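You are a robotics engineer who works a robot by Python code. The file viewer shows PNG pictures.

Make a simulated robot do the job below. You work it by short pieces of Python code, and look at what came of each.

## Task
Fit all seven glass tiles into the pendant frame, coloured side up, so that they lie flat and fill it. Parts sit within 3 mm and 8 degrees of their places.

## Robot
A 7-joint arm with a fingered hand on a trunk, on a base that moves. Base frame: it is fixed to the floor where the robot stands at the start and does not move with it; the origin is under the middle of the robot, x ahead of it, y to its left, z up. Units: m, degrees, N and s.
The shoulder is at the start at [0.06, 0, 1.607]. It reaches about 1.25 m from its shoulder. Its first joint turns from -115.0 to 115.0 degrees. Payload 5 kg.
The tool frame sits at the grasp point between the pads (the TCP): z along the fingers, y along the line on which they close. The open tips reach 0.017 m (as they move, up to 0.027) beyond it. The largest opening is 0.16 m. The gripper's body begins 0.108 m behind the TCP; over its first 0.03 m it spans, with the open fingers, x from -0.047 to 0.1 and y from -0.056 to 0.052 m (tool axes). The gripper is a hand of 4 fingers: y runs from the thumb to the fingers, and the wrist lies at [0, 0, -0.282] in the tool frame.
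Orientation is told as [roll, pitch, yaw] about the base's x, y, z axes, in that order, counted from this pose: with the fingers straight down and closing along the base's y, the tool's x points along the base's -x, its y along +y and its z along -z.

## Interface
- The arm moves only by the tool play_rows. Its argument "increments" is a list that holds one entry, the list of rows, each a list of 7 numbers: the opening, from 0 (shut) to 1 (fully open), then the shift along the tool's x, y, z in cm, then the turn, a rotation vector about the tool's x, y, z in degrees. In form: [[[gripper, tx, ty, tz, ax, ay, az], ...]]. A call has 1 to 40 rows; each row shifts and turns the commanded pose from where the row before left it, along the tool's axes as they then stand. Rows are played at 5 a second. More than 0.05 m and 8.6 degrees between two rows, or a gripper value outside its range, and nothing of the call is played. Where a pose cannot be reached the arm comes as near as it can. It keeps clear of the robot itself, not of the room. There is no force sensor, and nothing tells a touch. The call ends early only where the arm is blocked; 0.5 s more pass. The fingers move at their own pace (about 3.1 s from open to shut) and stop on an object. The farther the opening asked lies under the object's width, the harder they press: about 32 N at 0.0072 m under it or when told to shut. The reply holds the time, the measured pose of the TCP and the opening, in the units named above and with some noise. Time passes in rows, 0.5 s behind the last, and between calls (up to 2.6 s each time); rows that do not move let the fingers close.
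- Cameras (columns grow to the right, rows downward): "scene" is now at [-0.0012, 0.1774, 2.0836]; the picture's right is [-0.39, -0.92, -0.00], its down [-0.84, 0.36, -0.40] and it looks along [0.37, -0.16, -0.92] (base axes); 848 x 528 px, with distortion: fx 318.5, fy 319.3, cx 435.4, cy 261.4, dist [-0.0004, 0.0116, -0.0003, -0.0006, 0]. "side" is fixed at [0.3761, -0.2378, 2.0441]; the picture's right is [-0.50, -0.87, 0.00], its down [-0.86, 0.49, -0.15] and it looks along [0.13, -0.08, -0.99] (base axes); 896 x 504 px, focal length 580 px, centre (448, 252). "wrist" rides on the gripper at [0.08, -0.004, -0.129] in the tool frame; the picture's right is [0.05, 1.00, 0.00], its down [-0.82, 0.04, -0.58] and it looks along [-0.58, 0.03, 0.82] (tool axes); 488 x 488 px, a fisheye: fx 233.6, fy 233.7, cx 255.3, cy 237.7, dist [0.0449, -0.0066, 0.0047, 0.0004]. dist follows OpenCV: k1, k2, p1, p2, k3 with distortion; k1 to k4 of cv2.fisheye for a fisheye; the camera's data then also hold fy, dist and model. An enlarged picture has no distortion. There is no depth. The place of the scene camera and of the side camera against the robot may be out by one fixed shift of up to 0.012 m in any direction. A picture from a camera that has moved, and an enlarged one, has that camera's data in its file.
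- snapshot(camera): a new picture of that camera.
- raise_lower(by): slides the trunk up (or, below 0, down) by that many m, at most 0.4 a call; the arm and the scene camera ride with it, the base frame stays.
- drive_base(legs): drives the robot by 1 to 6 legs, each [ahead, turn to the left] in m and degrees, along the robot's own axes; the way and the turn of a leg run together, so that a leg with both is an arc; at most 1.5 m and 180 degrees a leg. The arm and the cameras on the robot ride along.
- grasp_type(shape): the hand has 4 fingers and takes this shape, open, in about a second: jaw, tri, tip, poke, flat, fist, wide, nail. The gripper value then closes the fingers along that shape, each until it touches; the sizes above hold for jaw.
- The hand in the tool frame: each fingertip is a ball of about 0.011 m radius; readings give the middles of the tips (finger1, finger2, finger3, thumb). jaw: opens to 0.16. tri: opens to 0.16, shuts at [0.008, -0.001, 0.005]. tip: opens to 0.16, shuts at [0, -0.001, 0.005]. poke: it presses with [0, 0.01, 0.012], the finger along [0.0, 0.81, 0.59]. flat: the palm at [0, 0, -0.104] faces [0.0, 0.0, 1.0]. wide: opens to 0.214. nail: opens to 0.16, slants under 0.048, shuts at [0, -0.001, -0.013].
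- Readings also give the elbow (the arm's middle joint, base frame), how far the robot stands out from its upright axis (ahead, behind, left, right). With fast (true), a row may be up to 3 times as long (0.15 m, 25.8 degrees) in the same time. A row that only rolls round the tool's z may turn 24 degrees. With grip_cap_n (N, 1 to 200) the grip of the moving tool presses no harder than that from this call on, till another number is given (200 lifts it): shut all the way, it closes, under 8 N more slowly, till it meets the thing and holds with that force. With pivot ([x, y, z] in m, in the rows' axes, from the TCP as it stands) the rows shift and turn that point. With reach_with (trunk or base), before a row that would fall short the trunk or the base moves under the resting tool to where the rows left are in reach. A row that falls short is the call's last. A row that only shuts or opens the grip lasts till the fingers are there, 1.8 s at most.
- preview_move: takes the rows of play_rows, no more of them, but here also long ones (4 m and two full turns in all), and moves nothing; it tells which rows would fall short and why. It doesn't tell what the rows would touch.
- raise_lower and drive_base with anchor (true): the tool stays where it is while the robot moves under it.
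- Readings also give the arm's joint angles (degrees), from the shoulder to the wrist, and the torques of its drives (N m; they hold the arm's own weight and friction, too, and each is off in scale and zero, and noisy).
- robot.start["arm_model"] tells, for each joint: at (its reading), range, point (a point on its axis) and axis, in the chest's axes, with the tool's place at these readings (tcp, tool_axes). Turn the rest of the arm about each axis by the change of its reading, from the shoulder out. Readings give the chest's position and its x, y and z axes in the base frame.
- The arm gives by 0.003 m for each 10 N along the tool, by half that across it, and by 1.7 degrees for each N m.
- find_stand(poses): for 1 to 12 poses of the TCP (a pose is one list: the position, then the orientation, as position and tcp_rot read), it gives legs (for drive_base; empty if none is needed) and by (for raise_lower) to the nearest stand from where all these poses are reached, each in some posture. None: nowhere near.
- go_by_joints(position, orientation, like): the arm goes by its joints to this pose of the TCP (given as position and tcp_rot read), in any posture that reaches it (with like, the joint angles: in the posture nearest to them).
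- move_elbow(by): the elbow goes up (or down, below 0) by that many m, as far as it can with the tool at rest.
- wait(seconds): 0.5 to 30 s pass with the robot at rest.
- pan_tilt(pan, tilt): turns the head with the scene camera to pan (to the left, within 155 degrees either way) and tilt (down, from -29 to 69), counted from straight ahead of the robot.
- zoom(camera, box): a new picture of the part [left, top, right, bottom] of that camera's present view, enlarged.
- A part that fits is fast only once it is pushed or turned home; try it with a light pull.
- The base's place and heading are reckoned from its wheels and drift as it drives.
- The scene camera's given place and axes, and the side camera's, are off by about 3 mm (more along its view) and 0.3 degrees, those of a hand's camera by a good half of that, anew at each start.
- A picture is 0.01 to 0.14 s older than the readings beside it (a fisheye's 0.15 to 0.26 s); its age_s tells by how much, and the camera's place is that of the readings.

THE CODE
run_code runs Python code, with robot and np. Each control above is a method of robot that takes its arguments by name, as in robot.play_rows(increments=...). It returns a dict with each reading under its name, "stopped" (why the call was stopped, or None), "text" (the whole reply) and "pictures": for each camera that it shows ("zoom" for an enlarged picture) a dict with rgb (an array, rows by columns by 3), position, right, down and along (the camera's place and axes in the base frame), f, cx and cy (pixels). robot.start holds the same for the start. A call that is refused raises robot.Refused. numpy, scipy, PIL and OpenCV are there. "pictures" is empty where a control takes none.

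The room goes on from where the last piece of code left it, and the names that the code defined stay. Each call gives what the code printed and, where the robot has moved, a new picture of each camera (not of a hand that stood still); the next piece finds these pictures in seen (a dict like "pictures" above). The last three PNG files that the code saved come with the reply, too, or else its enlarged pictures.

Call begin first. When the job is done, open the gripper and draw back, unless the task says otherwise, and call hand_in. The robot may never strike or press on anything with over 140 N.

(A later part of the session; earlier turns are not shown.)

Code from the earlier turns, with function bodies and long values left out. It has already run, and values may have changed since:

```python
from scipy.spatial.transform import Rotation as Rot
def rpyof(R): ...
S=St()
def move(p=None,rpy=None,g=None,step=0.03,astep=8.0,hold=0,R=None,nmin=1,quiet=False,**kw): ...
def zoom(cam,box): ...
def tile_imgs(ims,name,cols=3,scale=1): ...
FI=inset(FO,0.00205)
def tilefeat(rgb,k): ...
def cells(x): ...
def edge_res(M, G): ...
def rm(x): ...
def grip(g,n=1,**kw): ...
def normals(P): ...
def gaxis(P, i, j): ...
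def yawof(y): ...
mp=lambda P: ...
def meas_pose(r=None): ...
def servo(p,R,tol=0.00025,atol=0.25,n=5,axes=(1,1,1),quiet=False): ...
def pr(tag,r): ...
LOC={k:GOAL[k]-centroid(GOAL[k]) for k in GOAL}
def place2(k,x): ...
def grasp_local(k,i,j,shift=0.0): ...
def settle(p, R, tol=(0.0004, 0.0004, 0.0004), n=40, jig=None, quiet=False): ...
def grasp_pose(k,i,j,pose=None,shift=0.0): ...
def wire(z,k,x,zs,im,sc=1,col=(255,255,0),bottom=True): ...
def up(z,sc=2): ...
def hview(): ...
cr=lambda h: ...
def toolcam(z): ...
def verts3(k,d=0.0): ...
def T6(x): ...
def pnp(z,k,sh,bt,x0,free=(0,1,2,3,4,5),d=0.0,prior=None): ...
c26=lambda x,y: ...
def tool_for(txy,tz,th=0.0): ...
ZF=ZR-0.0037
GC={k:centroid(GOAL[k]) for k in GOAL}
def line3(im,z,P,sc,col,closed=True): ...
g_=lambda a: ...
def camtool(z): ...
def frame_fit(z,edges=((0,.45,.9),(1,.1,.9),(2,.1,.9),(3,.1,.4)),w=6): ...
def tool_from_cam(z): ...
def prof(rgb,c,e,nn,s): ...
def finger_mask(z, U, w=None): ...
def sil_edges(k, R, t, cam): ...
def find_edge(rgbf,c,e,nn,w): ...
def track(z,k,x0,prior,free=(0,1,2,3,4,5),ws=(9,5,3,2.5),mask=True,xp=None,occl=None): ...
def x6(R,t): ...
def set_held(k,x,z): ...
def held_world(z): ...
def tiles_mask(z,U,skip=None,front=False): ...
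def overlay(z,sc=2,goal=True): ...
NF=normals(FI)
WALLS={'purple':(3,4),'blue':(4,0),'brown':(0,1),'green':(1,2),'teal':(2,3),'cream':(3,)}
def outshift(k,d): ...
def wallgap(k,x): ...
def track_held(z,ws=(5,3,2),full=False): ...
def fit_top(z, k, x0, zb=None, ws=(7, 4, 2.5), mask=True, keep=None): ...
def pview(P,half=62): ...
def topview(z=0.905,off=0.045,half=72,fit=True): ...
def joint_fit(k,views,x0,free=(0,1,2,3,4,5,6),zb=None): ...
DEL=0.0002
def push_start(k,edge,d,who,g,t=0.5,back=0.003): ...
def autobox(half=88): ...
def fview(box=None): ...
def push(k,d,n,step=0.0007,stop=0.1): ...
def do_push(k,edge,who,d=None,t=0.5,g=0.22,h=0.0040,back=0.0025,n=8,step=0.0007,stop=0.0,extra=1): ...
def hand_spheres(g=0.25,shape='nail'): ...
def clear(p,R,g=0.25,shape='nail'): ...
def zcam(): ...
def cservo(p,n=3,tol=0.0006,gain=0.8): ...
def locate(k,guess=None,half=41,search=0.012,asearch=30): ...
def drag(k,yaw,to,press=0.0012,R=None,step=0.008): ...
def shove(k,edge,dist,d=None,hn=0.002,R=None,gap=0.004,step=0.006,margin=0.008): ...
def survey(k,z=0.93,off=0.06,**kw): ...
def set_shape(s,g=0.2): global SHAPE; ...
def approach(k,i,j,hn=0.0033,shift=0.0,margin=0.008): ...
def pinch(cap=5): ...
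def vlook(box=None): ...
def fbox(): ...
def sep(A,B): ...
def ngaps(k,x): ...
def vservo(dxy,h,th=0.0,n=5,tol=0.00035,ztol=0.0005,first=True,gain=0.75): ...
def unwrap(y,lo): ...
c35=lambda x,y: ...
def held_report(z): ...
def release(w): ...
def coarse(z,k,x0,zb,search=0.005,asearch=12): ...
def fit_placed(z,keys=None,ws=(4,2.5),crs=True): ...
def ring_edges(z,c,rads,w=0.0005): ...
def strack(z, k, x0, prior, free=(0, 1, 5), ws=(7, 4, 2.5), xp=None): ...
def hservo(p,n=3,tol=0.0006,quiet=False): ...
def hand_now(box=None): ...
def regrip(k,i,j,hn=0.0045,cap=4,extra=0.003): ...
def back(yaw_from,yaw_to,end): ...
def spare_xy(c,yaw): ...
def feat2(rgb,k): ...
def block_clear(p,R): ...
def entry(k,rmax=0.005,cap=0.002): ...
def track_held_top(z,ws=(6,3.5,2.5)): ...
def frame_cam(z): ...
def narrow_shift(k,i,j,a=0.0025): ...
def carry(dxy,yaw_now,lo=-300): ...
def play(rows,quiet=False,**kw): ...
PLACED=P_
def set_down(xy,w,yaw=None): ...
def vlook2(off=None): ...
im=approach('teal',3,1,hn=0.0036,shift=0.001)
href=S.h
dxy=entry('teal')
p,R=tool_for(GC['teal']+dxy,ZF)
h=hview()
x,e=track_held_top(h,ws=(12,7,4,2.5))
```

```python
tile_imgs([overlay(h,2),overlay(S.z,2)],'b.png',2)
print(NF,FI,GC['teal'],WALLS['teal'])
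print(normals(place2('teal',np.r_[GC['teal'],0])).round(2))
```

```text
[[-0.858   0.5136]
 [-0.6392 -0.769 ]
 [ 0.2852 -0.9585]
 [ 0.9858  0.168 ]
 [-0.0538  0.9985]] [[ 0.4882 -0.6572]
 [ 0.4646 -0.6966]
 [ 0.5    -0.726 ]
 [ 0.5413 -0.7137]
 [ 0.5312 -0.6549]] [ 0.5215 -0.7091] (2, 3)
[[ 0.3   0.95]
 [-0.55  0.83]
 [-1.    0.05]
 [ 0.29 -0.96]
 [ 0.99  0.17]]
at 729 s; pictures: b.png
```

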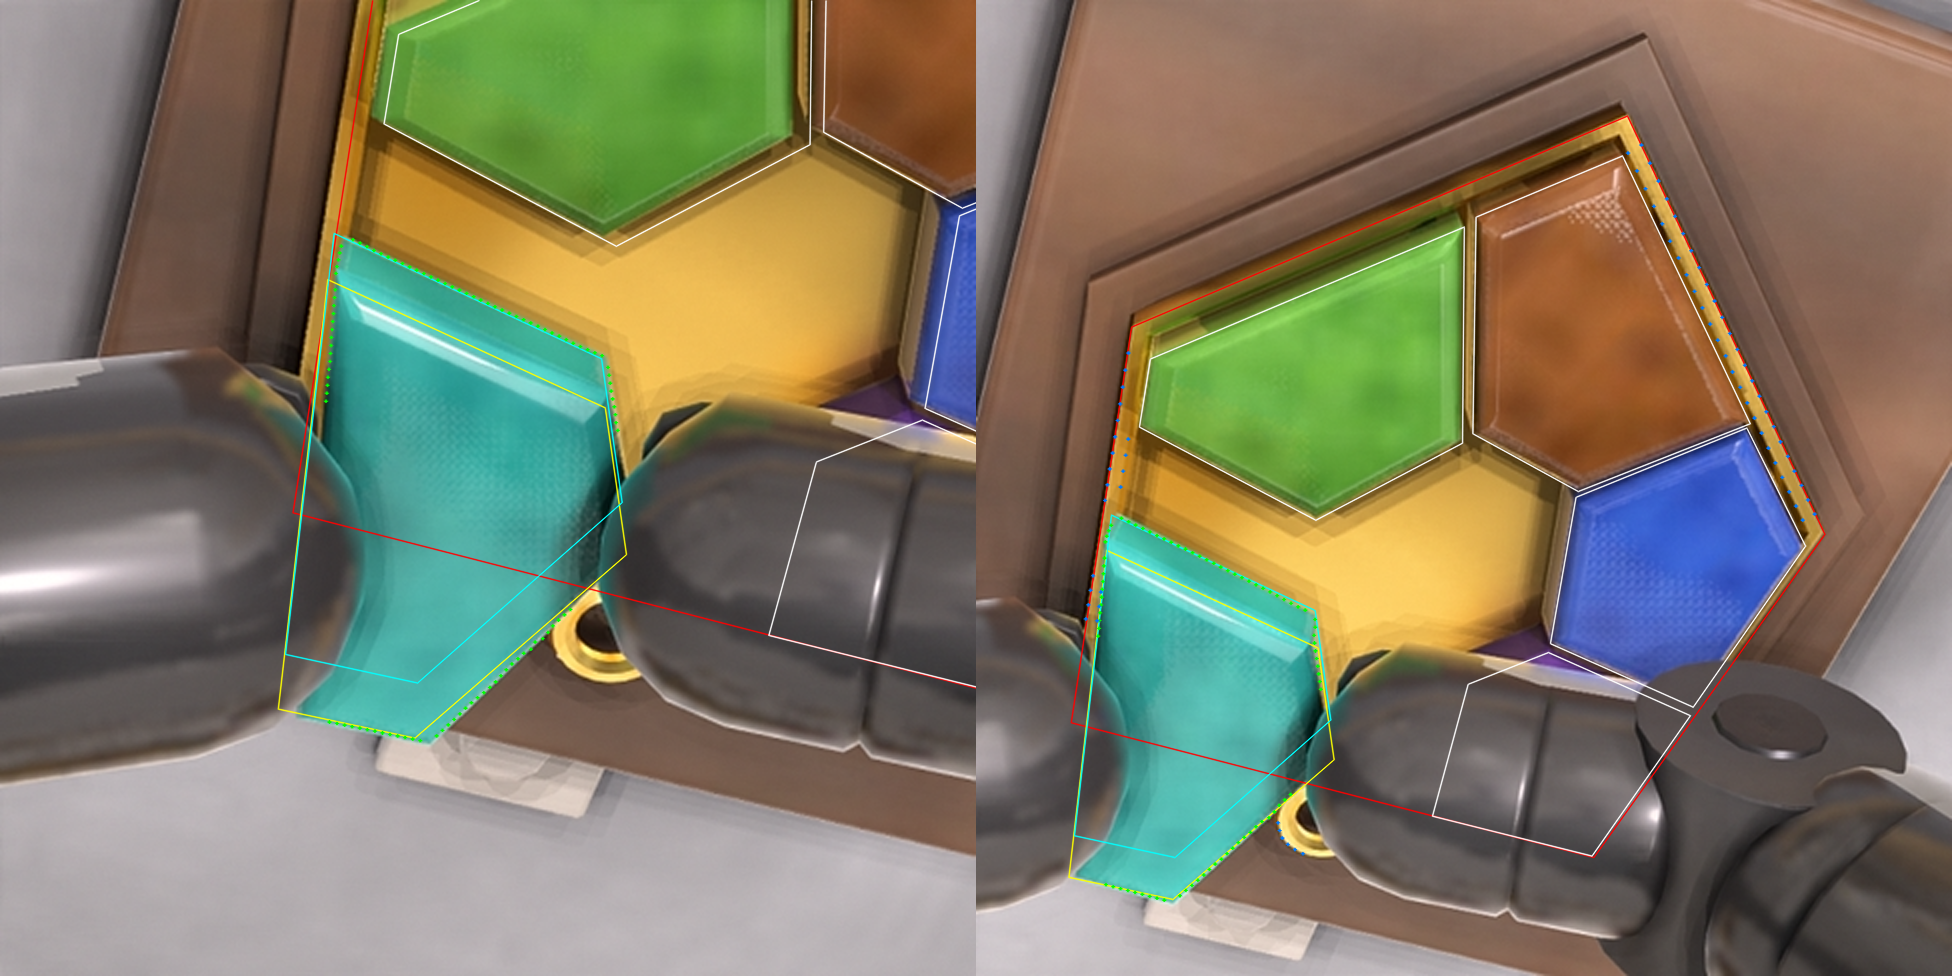

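```python
def chk(z,keys):
    o={}
    for k in keys:
        try:
            x,obs,e=fit_top(z,k,PLACED[k],ws=(5,3,2.5));o[k]=x;print('    ',k,'shift',((x[:2]-PLACED[k][:2])*1e3).round(2),round(np.degrees(x[5]-PLACED[k][5]),1),e)
        except Exception as ex: print(k,ex)
    return o
chk(S.z,['green','brown','blue'])
x=vservo(np.array([0.0014,0.0003]),0.016,n=1,first=False)
x=vservo(np.array([0.0014,0.0003]),0.0100,n=3,first=False)
chk(S.z,['green','brown','blue'])
tile_imgs([overlay(S.z,2),up(S.z,2)],'b.png',2)
```

```text
green shift [-0.22 -0.16] 0.3 [-0.0, 0.13, 0.03, 0.05, 0.06]
     brown shift [-0.41 -0.34] -0.2 [0.02, 0.04, 0.09, None, 0.03]
     blue shift [-0.4  -0.19] -0.8 [0.24, 0.15, 0.07, 0.02, 0.16]
tile d [ 1.28 -0.67] h 17.77 th 0.1 gaps [-0.16, -0.29] {'green': 0.69} | hand [-3.4 -3.5  3.8] w 0.014 (0.6, 75) [48  0 17  0  0 12] 0.02
tile d [0.42 1.25] h 11.03 th 1.7 gaps [1.42, 0.05] {'green': -0.37} | hand [-3.4 -2.5  3.8] w 0.014 (0.37, 72) [46  0 17  4  0 23] 0.02
tile d [1.2  0.52] h 10.68 th 0.6 gaps [0.86, -0.46] {'green': 0.51} | hand [-3.4 -2.4  3.8] w 0.014 (0.51, 72) [46  0 13  2  0 20] 0.02
tile d [1.4  0.21] h 9.13 th -0.1 gaps [0.66, -0.54] {'green': 0.74} | hand [-3.4 -2.4  3.8] w 0.014 (0.37, 69) [46  0 13  4  0 20] 0.02
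     green shift [-0.22 -0.12] 0.3 [-0.02, 0.12, 0.06, 0.06, 0.08]
     brown shift [-0.39 -0.35] -0.1 [0.05, 0.01, 0.12, None, 0.02]
     blue shift [-0.48 -0.32] -0.7 [None, 0.28, -0.01, 0.03, 0.04]
at 734 s; pictures: scene, wrist, side, b.png
```

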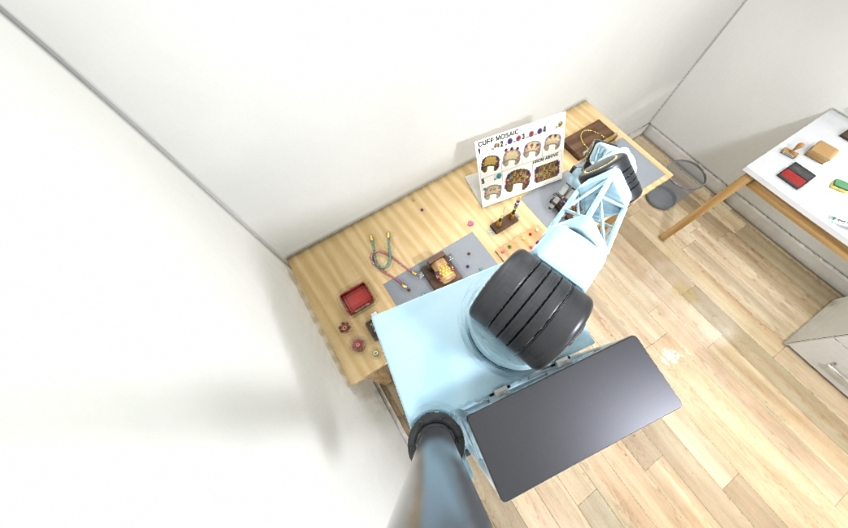

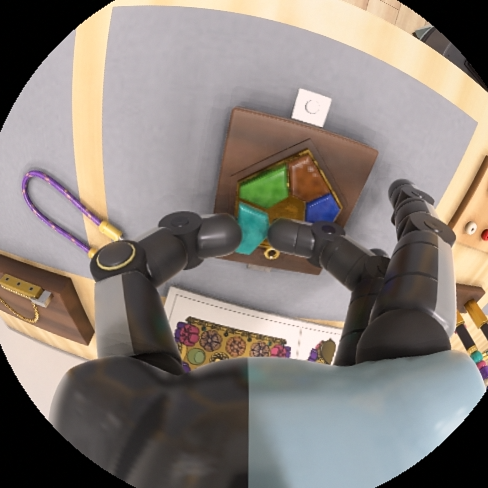

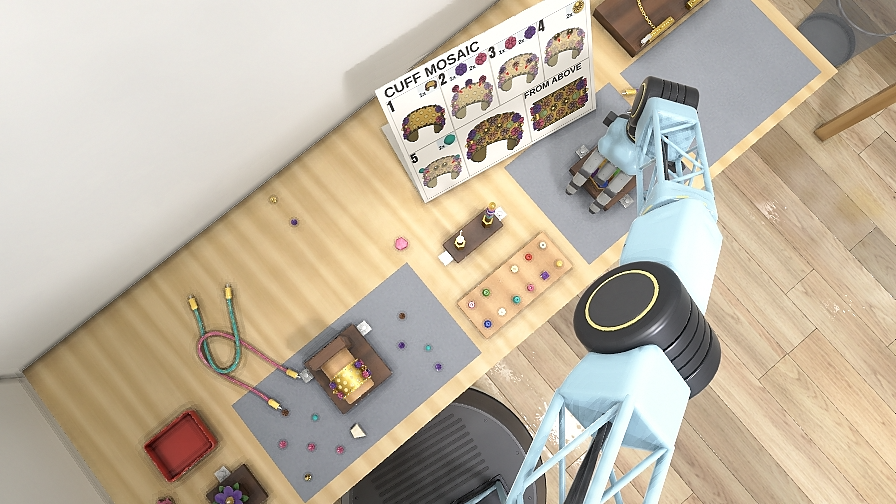

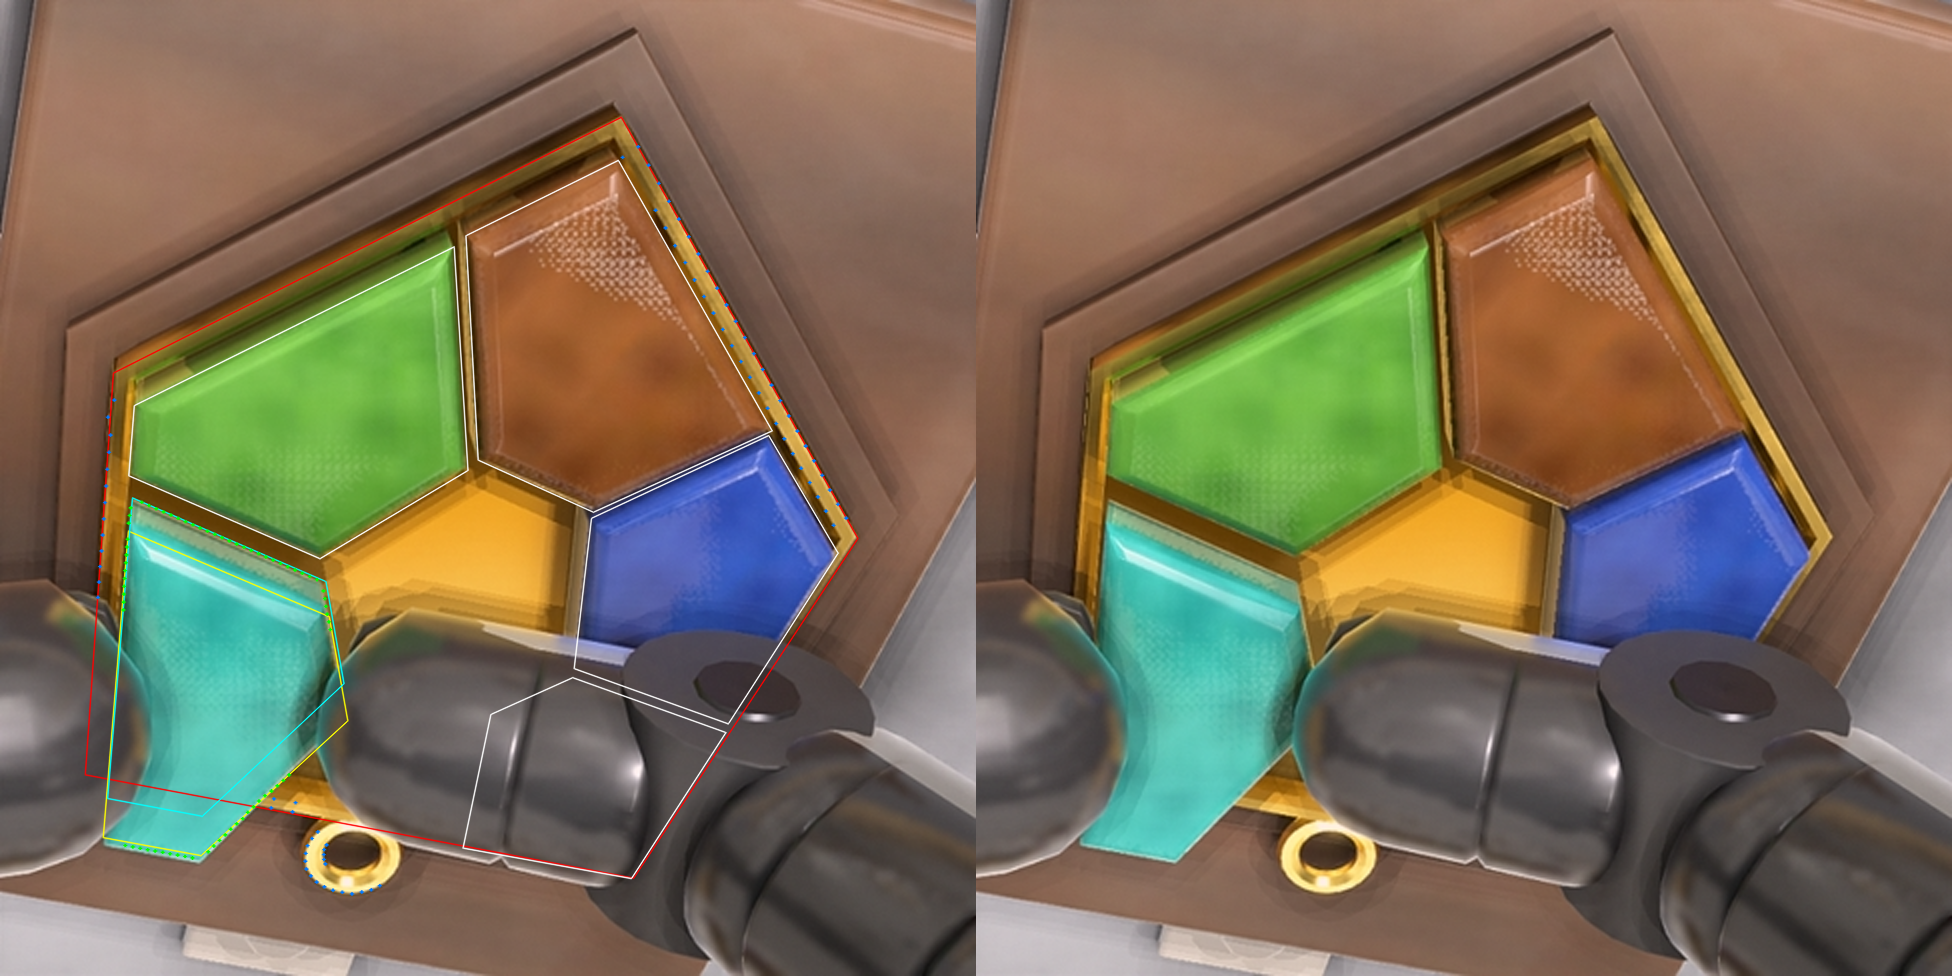

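```python
def tiltfit(z):
    k=S.held[0];R,t=held_world(z);x0=x6(R,t)
    x,obs,e=strack(z,k,x0,np.array([.002,.002,1,.1,.1,.06]),free=(0,1,3,4,5),ws=(5,3,2.5));R,t=T6(x);Vb=verts3(k,DEL)[1]@R.T+t
    print('tiltfit d',((x[:2]-GC[k])*1e3).round(2),np.degrees(x[3:]).round(1),'corner h',((Vb[:,2]-ZF)*1e3).round(1),e);return x
tiltfit(S.z)
move(S.p+[0.0001,0,-0.002],hold=1,quiet=True);x=vlook();tiltfit(S.z);ims=[overlay(S.z,1.5)]
if ngaps('teal',x)['green']>0.1:
    move(S.p+[0,0,-(x[2]-ZF-0.0050)*0.9],hold=1,quiet=True);x=vlook();chk(S.z,['green','brown']);ims.append(overlay(S.z,1.5))
tile_imgs(ims,'b.png',2)
```

```text
tiltfit d [ 1.78 -0.01] [-0.3 -3.7 -0.5] corner h [10.2  8.8  8.2  8.2 10.4] 0.12
tile d [ 1.41 -0.11] h 7.6 th -0.1 gaps [0.34, -0.5] {'green': 0.76} | hand [-3.4 -2.4  3.8] w 0.014 (0.39, 69) [46  0 12  4  0 23] 0.02
tiltfit d [ 1.77 -0.33] [-0.3 -3.5 -0.4] corner h [8.6 7.3 6.7 6.8 8.8] 0.13
tile d [ 1.67 -0.73] h 5.83 th -0.5 gaps [-0.45, -0.68] {'green': 0.95} | hand [-3.6 -3.2  3.8] w 0.0143 (0.33, 70) [46  0 19  5  0 29] 0.02
     green shift [-0.09 -0.09] 0.2 [0.05, 0.23, 0.1, 0.08, 0.09]
     brown shift [-0.33 -0.29] -0.2 [0.02, 0.03, 0.21, -0.45, 0.03]
at 736 s; pictures: scene, wrist, side, b.png
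```

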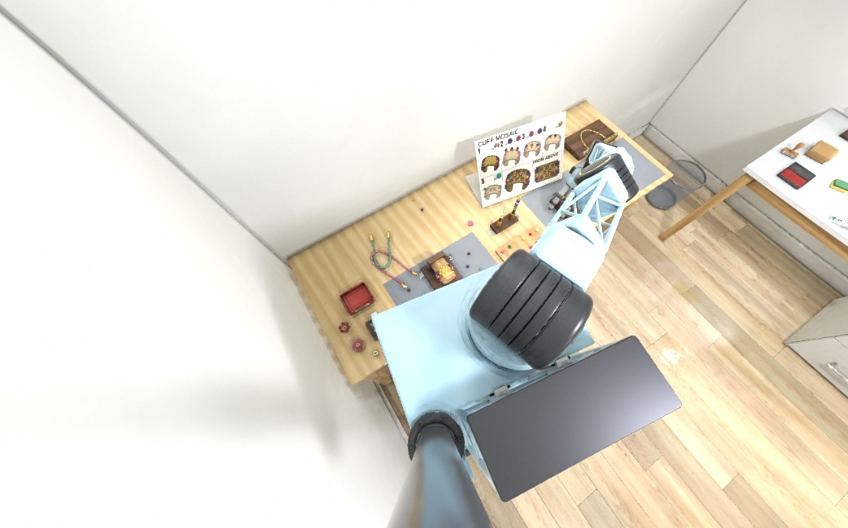

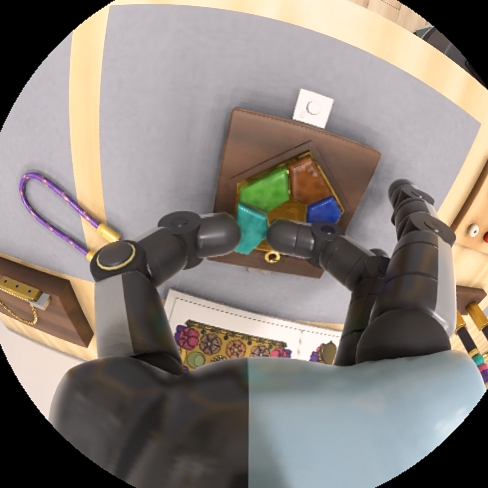

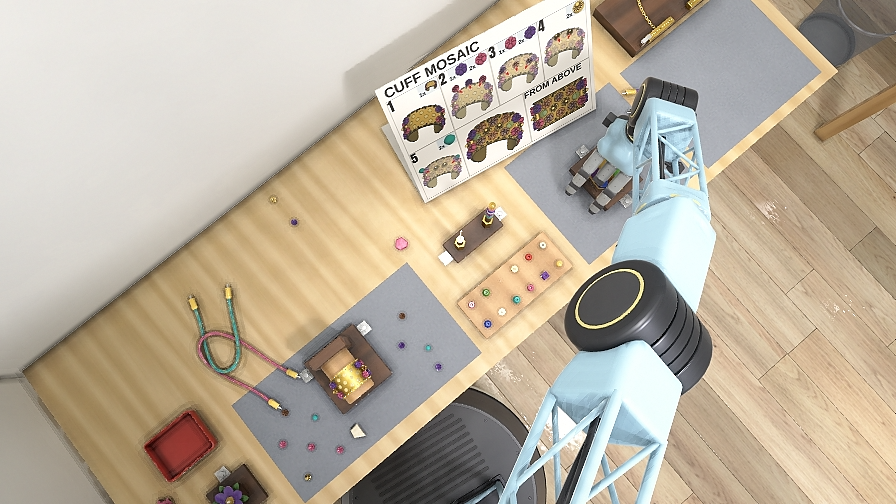

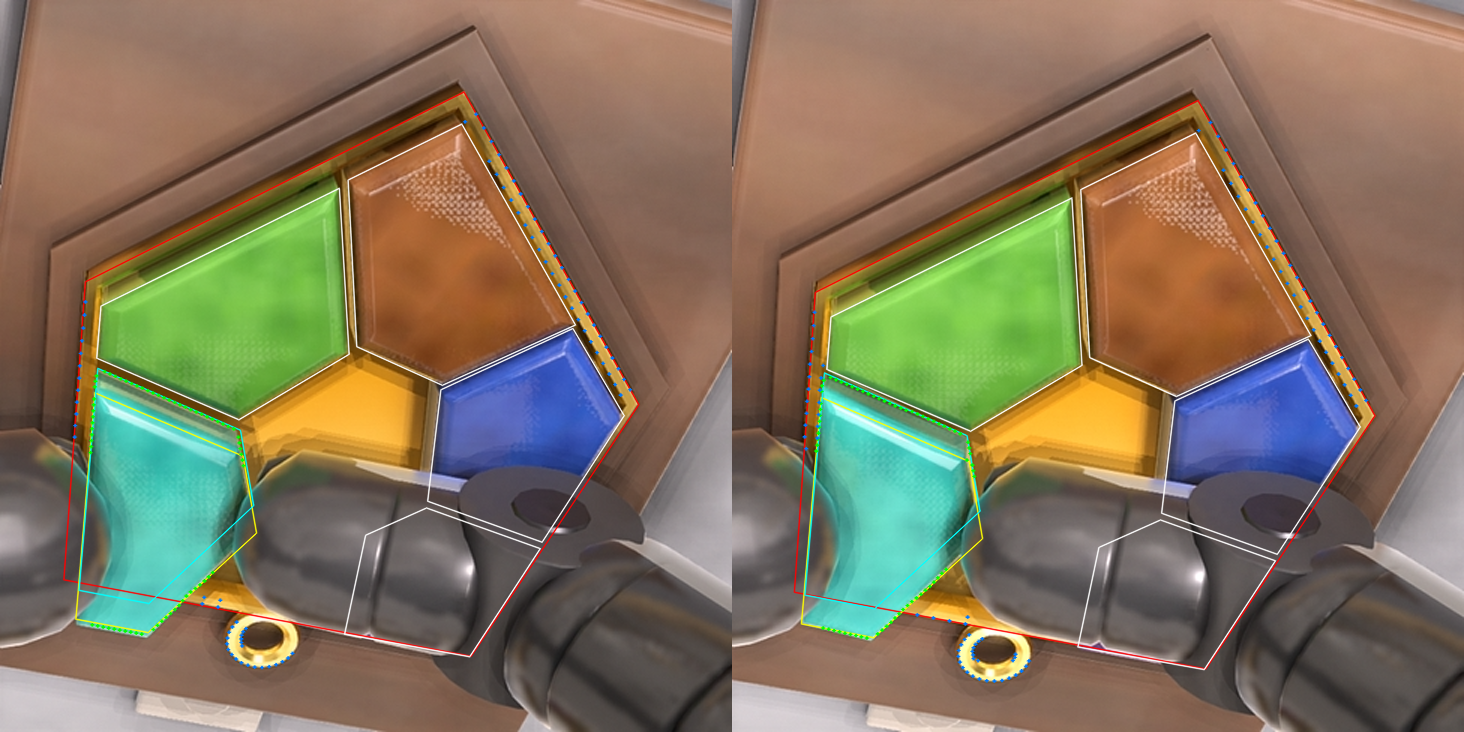

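```python
ims=[]
for st in ([-0.0008,0.0005,-0.0003],[-0.0006,0.0002,0]):
    move(S.p+st,hold=1,quiet=True);x=vlook();tiltfit(S.z);chk(S.z,['green','brown']);ims.append(overlay(S.z,1.5))
tile_imgs(ims,'b.png',2)
```

```text
tile d [2.18 0.62] h 4.43 th -0.8 gaps [0.62, -1.42] {'green': 1.31} | hand [-4.3 -3.4  3.8] w 0.0141 (0.62, 70) [46  0 16  5  0 31] 0.02
tiltfit d [2.1  0.54] [-6.2  2.1 -0.3] corner h [3.2 3.2 4.3 6.5 4.2] 0.5
     green shift [-0.21 -0.06] 0.3 [-0.04, 0.19, 0.06, 0.04, 0.08]
     brown shift [-0.36 -0.3 ] -0.1 [0.04, 0.01, 0.12, None, 0.02]
tile d [2.47 0.63] h 4.05 th -2.1 gaps [0.16, -1.77] {'green': 1.27} | hand [-5.3 -3.9  3.8] w 0.0141 (0.48, 65) [45  0 10  5  0 39] 0.02
tiltfit d [1.78 0.89] [ 0.5  5.  -1.2] corner h [2.6 4.5 5.3 5.3 2.4] 0.17
     green shift [-0.25 -0.06] 0.3 [-0.06, 0.12, 0.06, 0.03, 0.07]
     brown shift [-0.37 -0.3 ] -0.2 [0.05, 0.01, 0.11, None, -0.0]
at 738 s; pictures: scene, wrist, side, b.png
```

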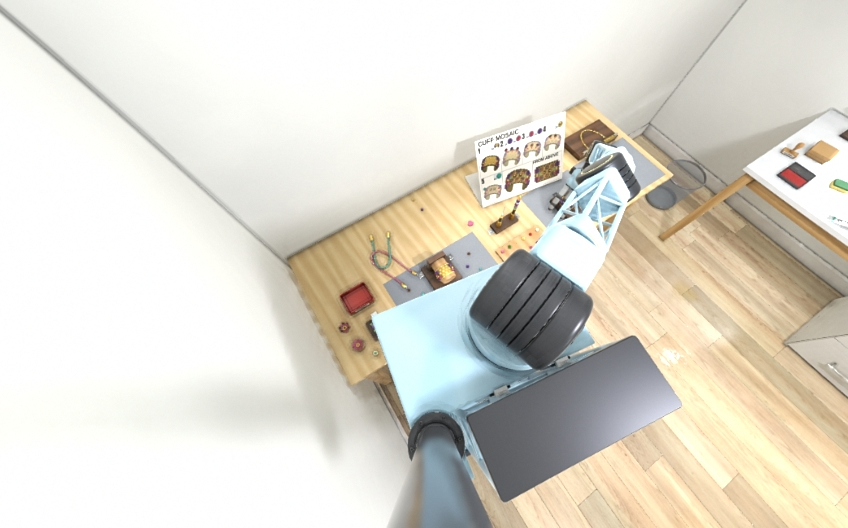

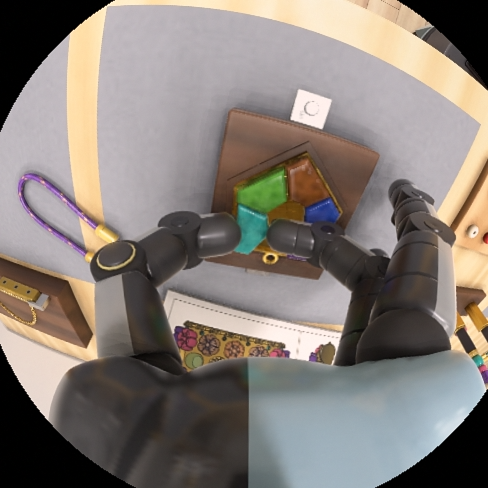

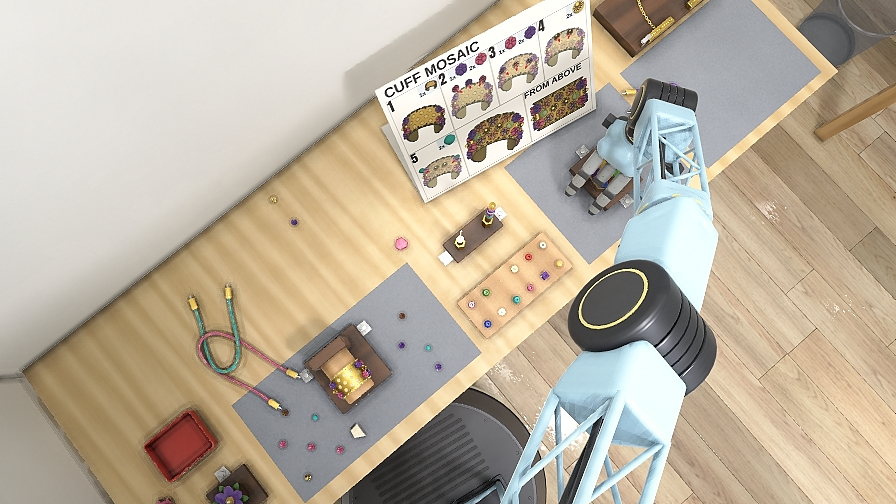

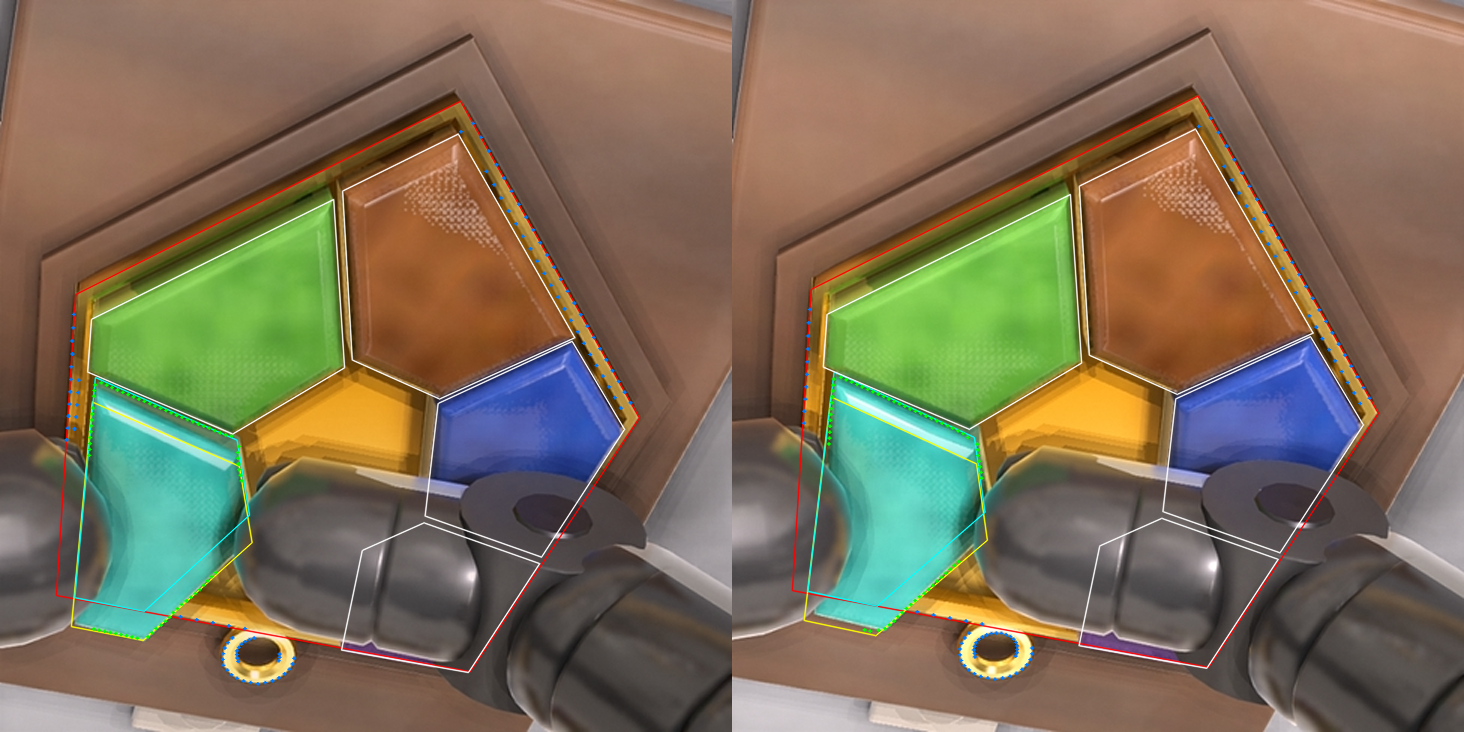

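```python
def strack2(z,k,x0,prior,skip=(),free=(0,1,5),ws=(7,4,2.5)):
    global sil_edges
    old=sil_edges;N=normals(LOC[k])
    def se(k_,R,t,c):
        o=[]
        for a,b in old(k_,R,t,c):
            m=(np.array(a)+np.array(b))[:2]/2;dd=((m-LOC[k])*N).sum(1);near=np.where(dd>dd.max()-0.0004)[0]
            if not any(i in skip for i in near):o.append((a,b))
        return o
    sil_edges=se
    try: return strack(z,k,x0,prior,free=free,ws=ws)
    finally: sil_edges=old
def vlook3(skip,tilt=(0,0),z=None,hand=None):
    k=S.held[0];z=frame_cam(fview(fbox())) if z is None else z;S.z=z
    if hand is not None: S.held=(k,)+hand
    R,t=held_world(z);x0=x6(R,t);tp_,Rt=tool_from_cam(z);x0[2]=tp_[2]-S.hz;x0[3:5]=np.radians(tilt)
    x,obs,e=strack2(z,k,x0,np.array([.002,.002,1,1,1,.04]),skip=skip,ws=(6,3.5,2.5));set_held(k,x,z);z['obs']=obs;S.x=x
    print('tile d',((x[:2]-GC[k])*1e3).round(2),'h',round((x[2]-ZF)*1e3,2),'th',round(np.degrees(x[5]),1),'gaps',wallgap(k,x),ngaps(k,x),'| hand',(S.held[2]*1e3).round(1),'w',z['w'],e,len(obs),z['fq'][1]);return x
S.held=(S.held[0],Rot.from_euler('z',-2,degrees=True).as_matrix()@S.held[1],np.array([-0.0034,-0.003,0.0038]))
x=vlook3((2,),(-0.3,-3.5),z=S.z);x=vlook3((2,),(-0.3,-3.5),z=S.z)
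tile_imgs([overlay(S.z,2),up(S.z,2)],'b.png',2)
```

```text
tile d [0.63 0.6 ] h 4.05 th -0.3 gaps [1.21, 0.17] {'green': -0.1} | hand [-3.5 -3.3  3.8] w 0.0141 0.28 49 0.02
tile d [0.64 0.6 ] h 4.05 th -0.3 gaps [1.2, 0.16] {'green': -0.1} | hand [-3.5 -3.3  3.8] w 0.0141 0.28 49 0.02
at 738 s; pictures: b.png
```

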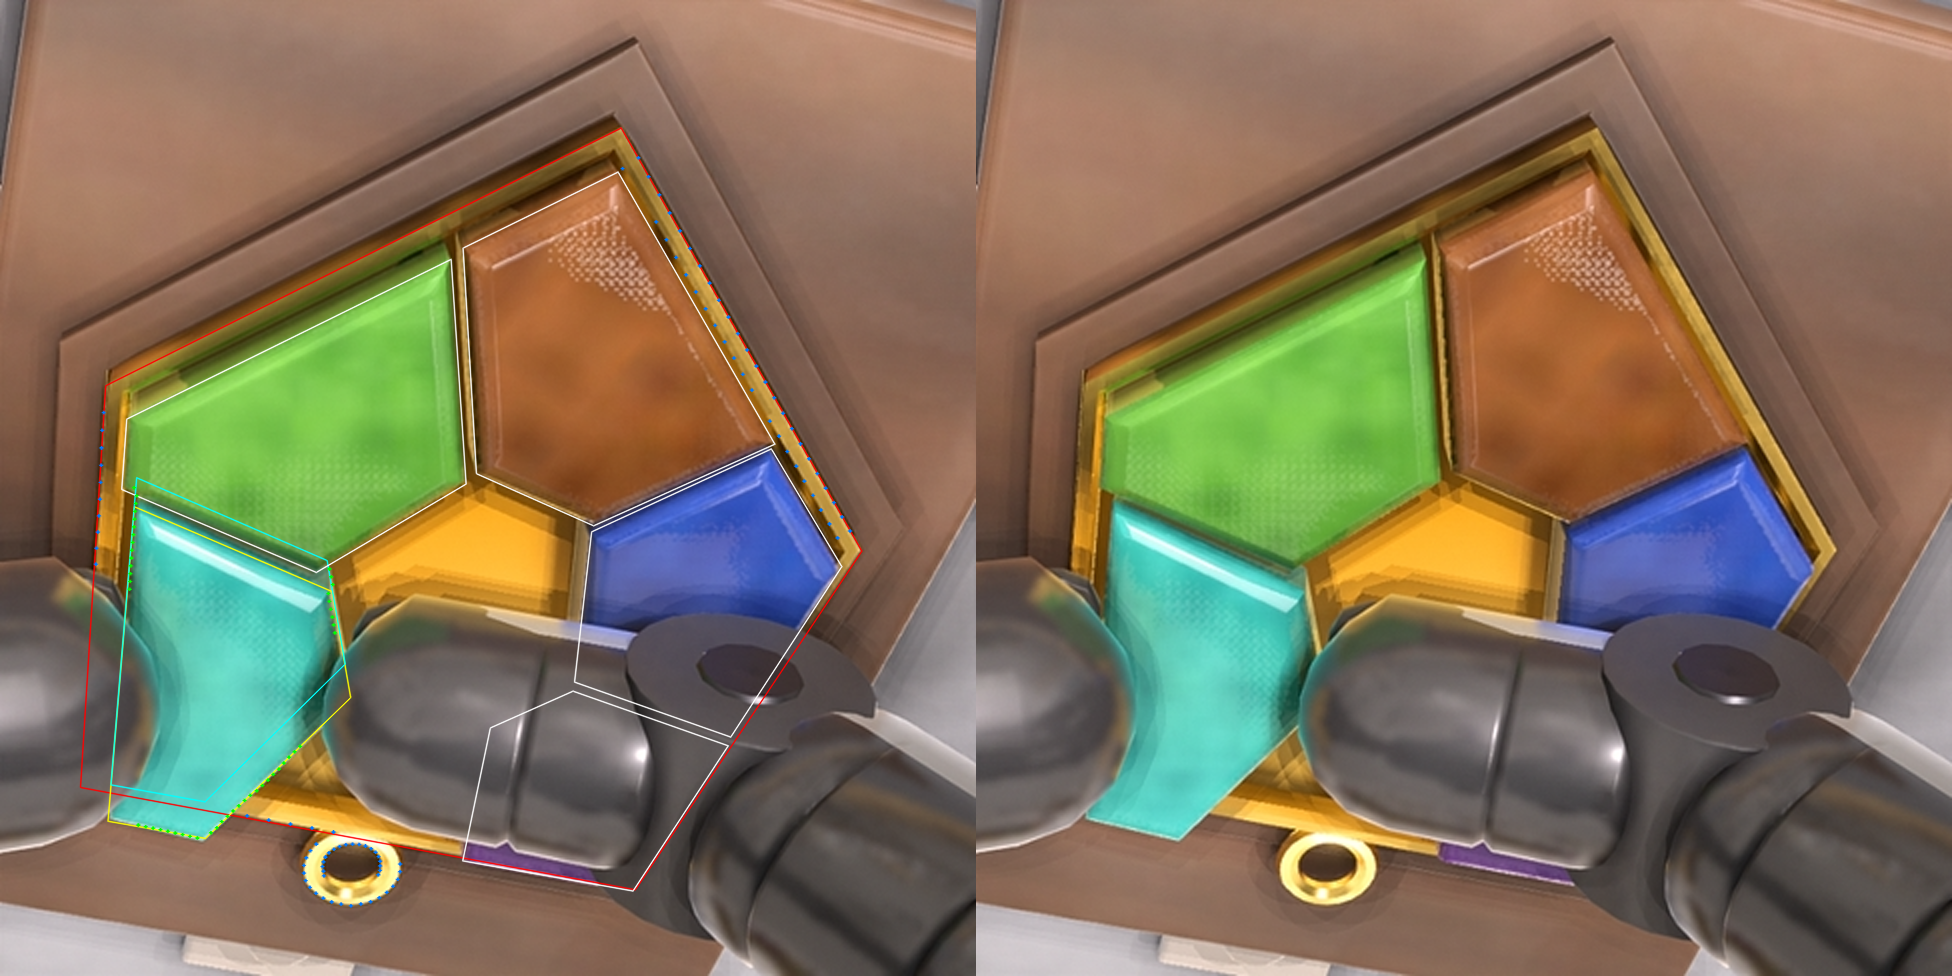

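```python
ims=[]
for st in ([-0.0005,-0.0002,-0.0003],[0,0,-0.0015]):
    move(S.p+st,hold=1,quiet=True);x=vlook3((2,),(-0.3,-3.5));chk(S.z,['green','brown']);ims.append(overlay(S.z,1.5))
    if min(wallgap('teal',x))<0: break
tile_imgs(ims,'b.png',2)
```

```text
tile d [0.35 1.81] h 4.47 th 0.2 gaps [2.43, 0.24] {'green': -0.37} | hand [-3.7 -2.1  3.8] w 0.0134 0.18 45 0.02
     green shift [-0.15  0.02] 0.2 [0.01, 0.04, 0.12, 0.03, 0.06]
     brown shift [-0.29 -0.22] -0.2 [0.04, 0.02, 0.18, None, 0.03]
tile d [-0.84  1.03] h 3.07 th 0.2 gaps [2.02, 1.54] {'green': -1.52} | hand [-3.7 -2.2  3.8] w 0.0135 0.28 45 0.02
     green shift [ 0.1  -0.91] 0.1 [-0.12, 0.27, 0.26, -0.01, 0.03]
     brown shift [-0.28 -0.22] -0.2 [0.02, 0.07, 0.18, None, 0.03]
at 741 s; pictures: scene, wrist, side, b.png
```

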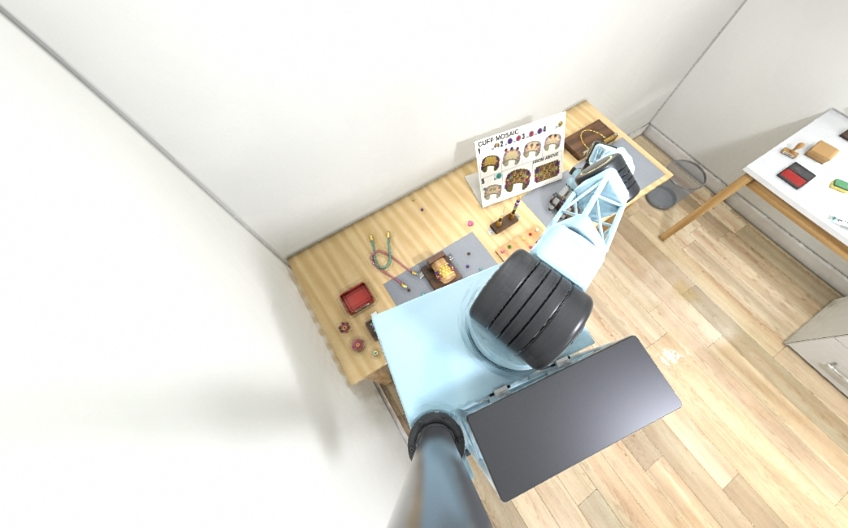

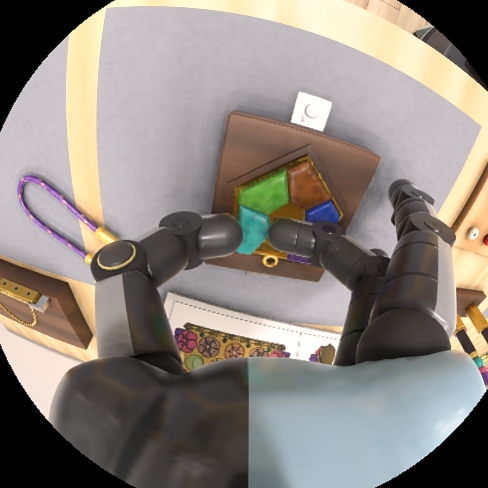

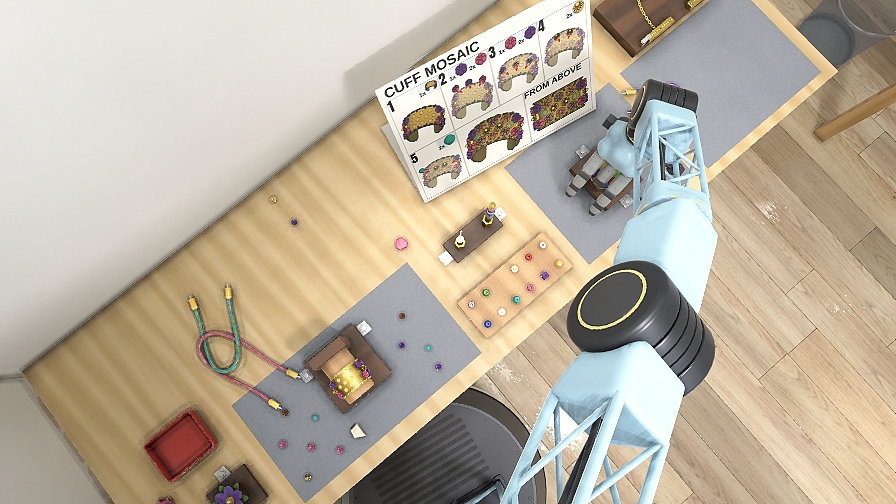

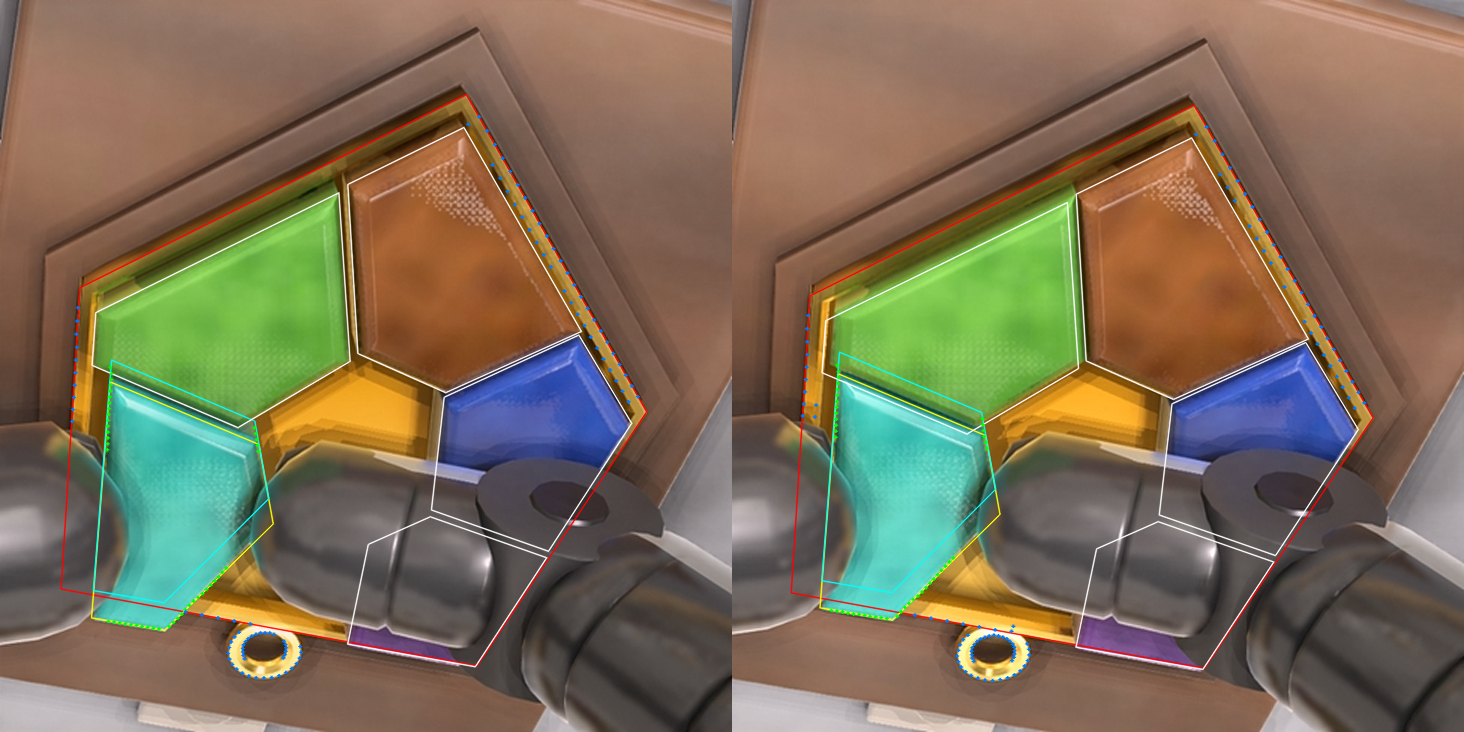

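```python
print(outshift('teal',0.001));ims=[]
for st in ([0.0005,-0.0005,-0.0016],[0.0003,-0.0004,-0.0007]):
    move(S.p+st,hold=1,quiet=True);x=vlook3((2,),(-0.3,-2.5));ims.append(overlay(S.z,1.5))
tile_imgs(ims,'b.png',2)
```

```text
[ 0.0011 -0.0007]
tile d [-0.68  1.09] h 3.14 th 0.2 gaps [2.04, 1.35] {'green': -1.36} | hand [-3.9 -2.2  3.8] w 0.0135 0.27 44 0.02
tile d [-0.85 -0.53] h 2.63 th 1.3 gaps [0.18, 1.66] {'green': -1.56} | hand [-3.2 -2.8  3.8] w 0.0134 0.19 42 0.02
at 743 s; pictures: scene, wrist, side, b.png
```

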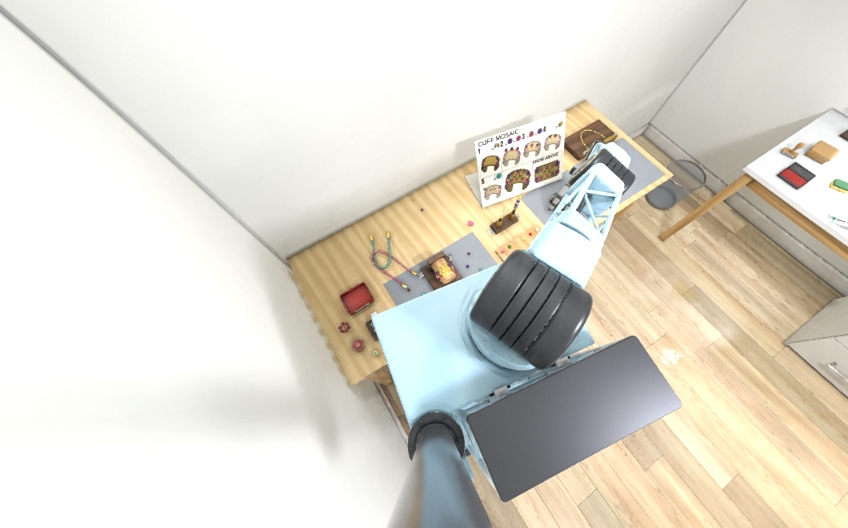

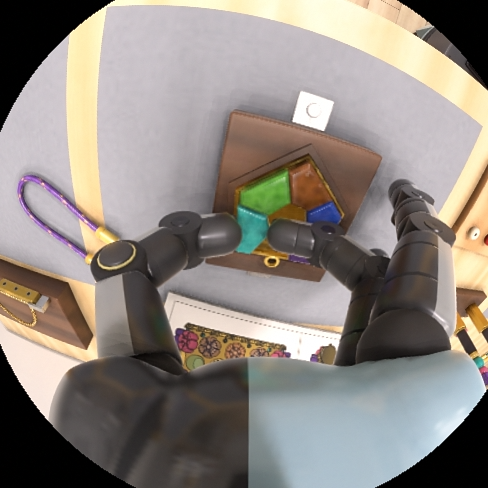

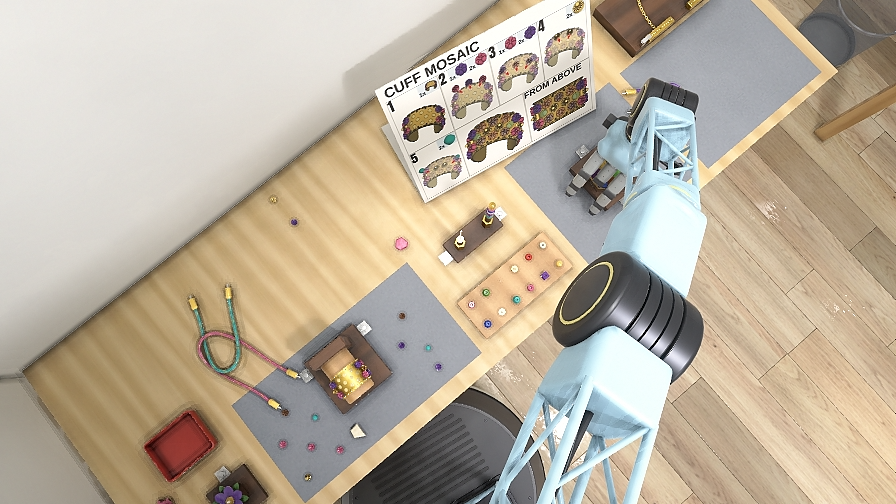

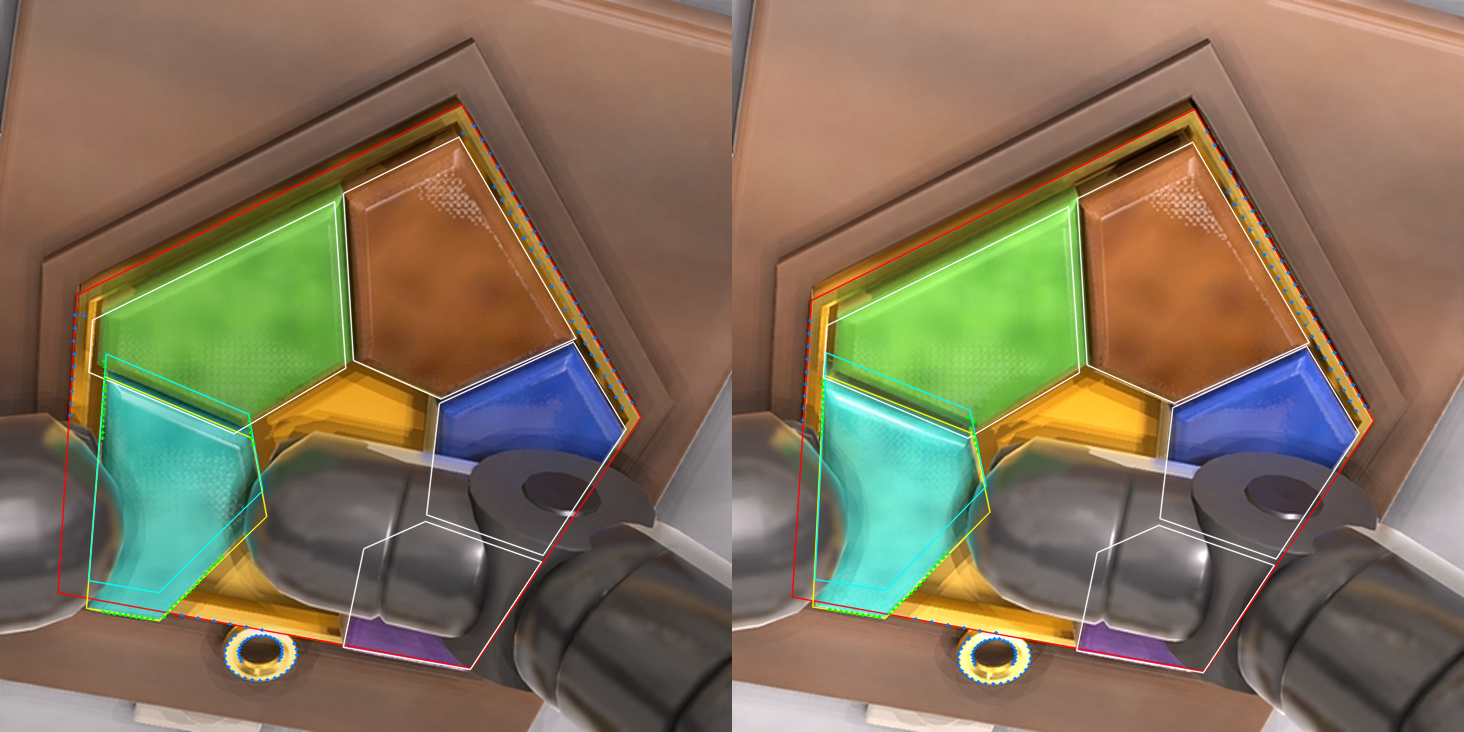

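```python
tp_,Rt=tool_from_cam(S.z);print(S.p,tp_,S.z['tp'],rpyof(Rt),S.z['tips'],S.last.get('torques'),S.last.keys())
z1=zoom('wrist',[222,190,302,270]);z2=zoom('wrist',[340,150,480,290])
tile_imgs([z1['rgb'],z2['rgb']],'b.png',2,2)
```

```text
[ 0.5182 -0.7093  0.8773] [ 0.5167 -0.7082  0.8798] [ 0.5178 -0.7079  0.8794] [ 0.0592 -0.0886 19.9302] [[0.0298, 0.1004, 0.0021], [0.0003, 0.018, -0.0115], [-0.0294, 0.1005, 0.0018], [0.0, -0.0196, -0.0132]] None dict_keys(['stopped', 'text', 'time_s', 'position', 'tcp_rot', 'width', 'shape', 'fingertips', 'joint angles', 'joint torques', 'elbow', 'trunk travel left (down, up)', 'robot x, y, heading', 'stands out', 'chest position', 'chest axes', 'head pan, tilt', 'pictures'])
at 743 s; pictures: b.png
```

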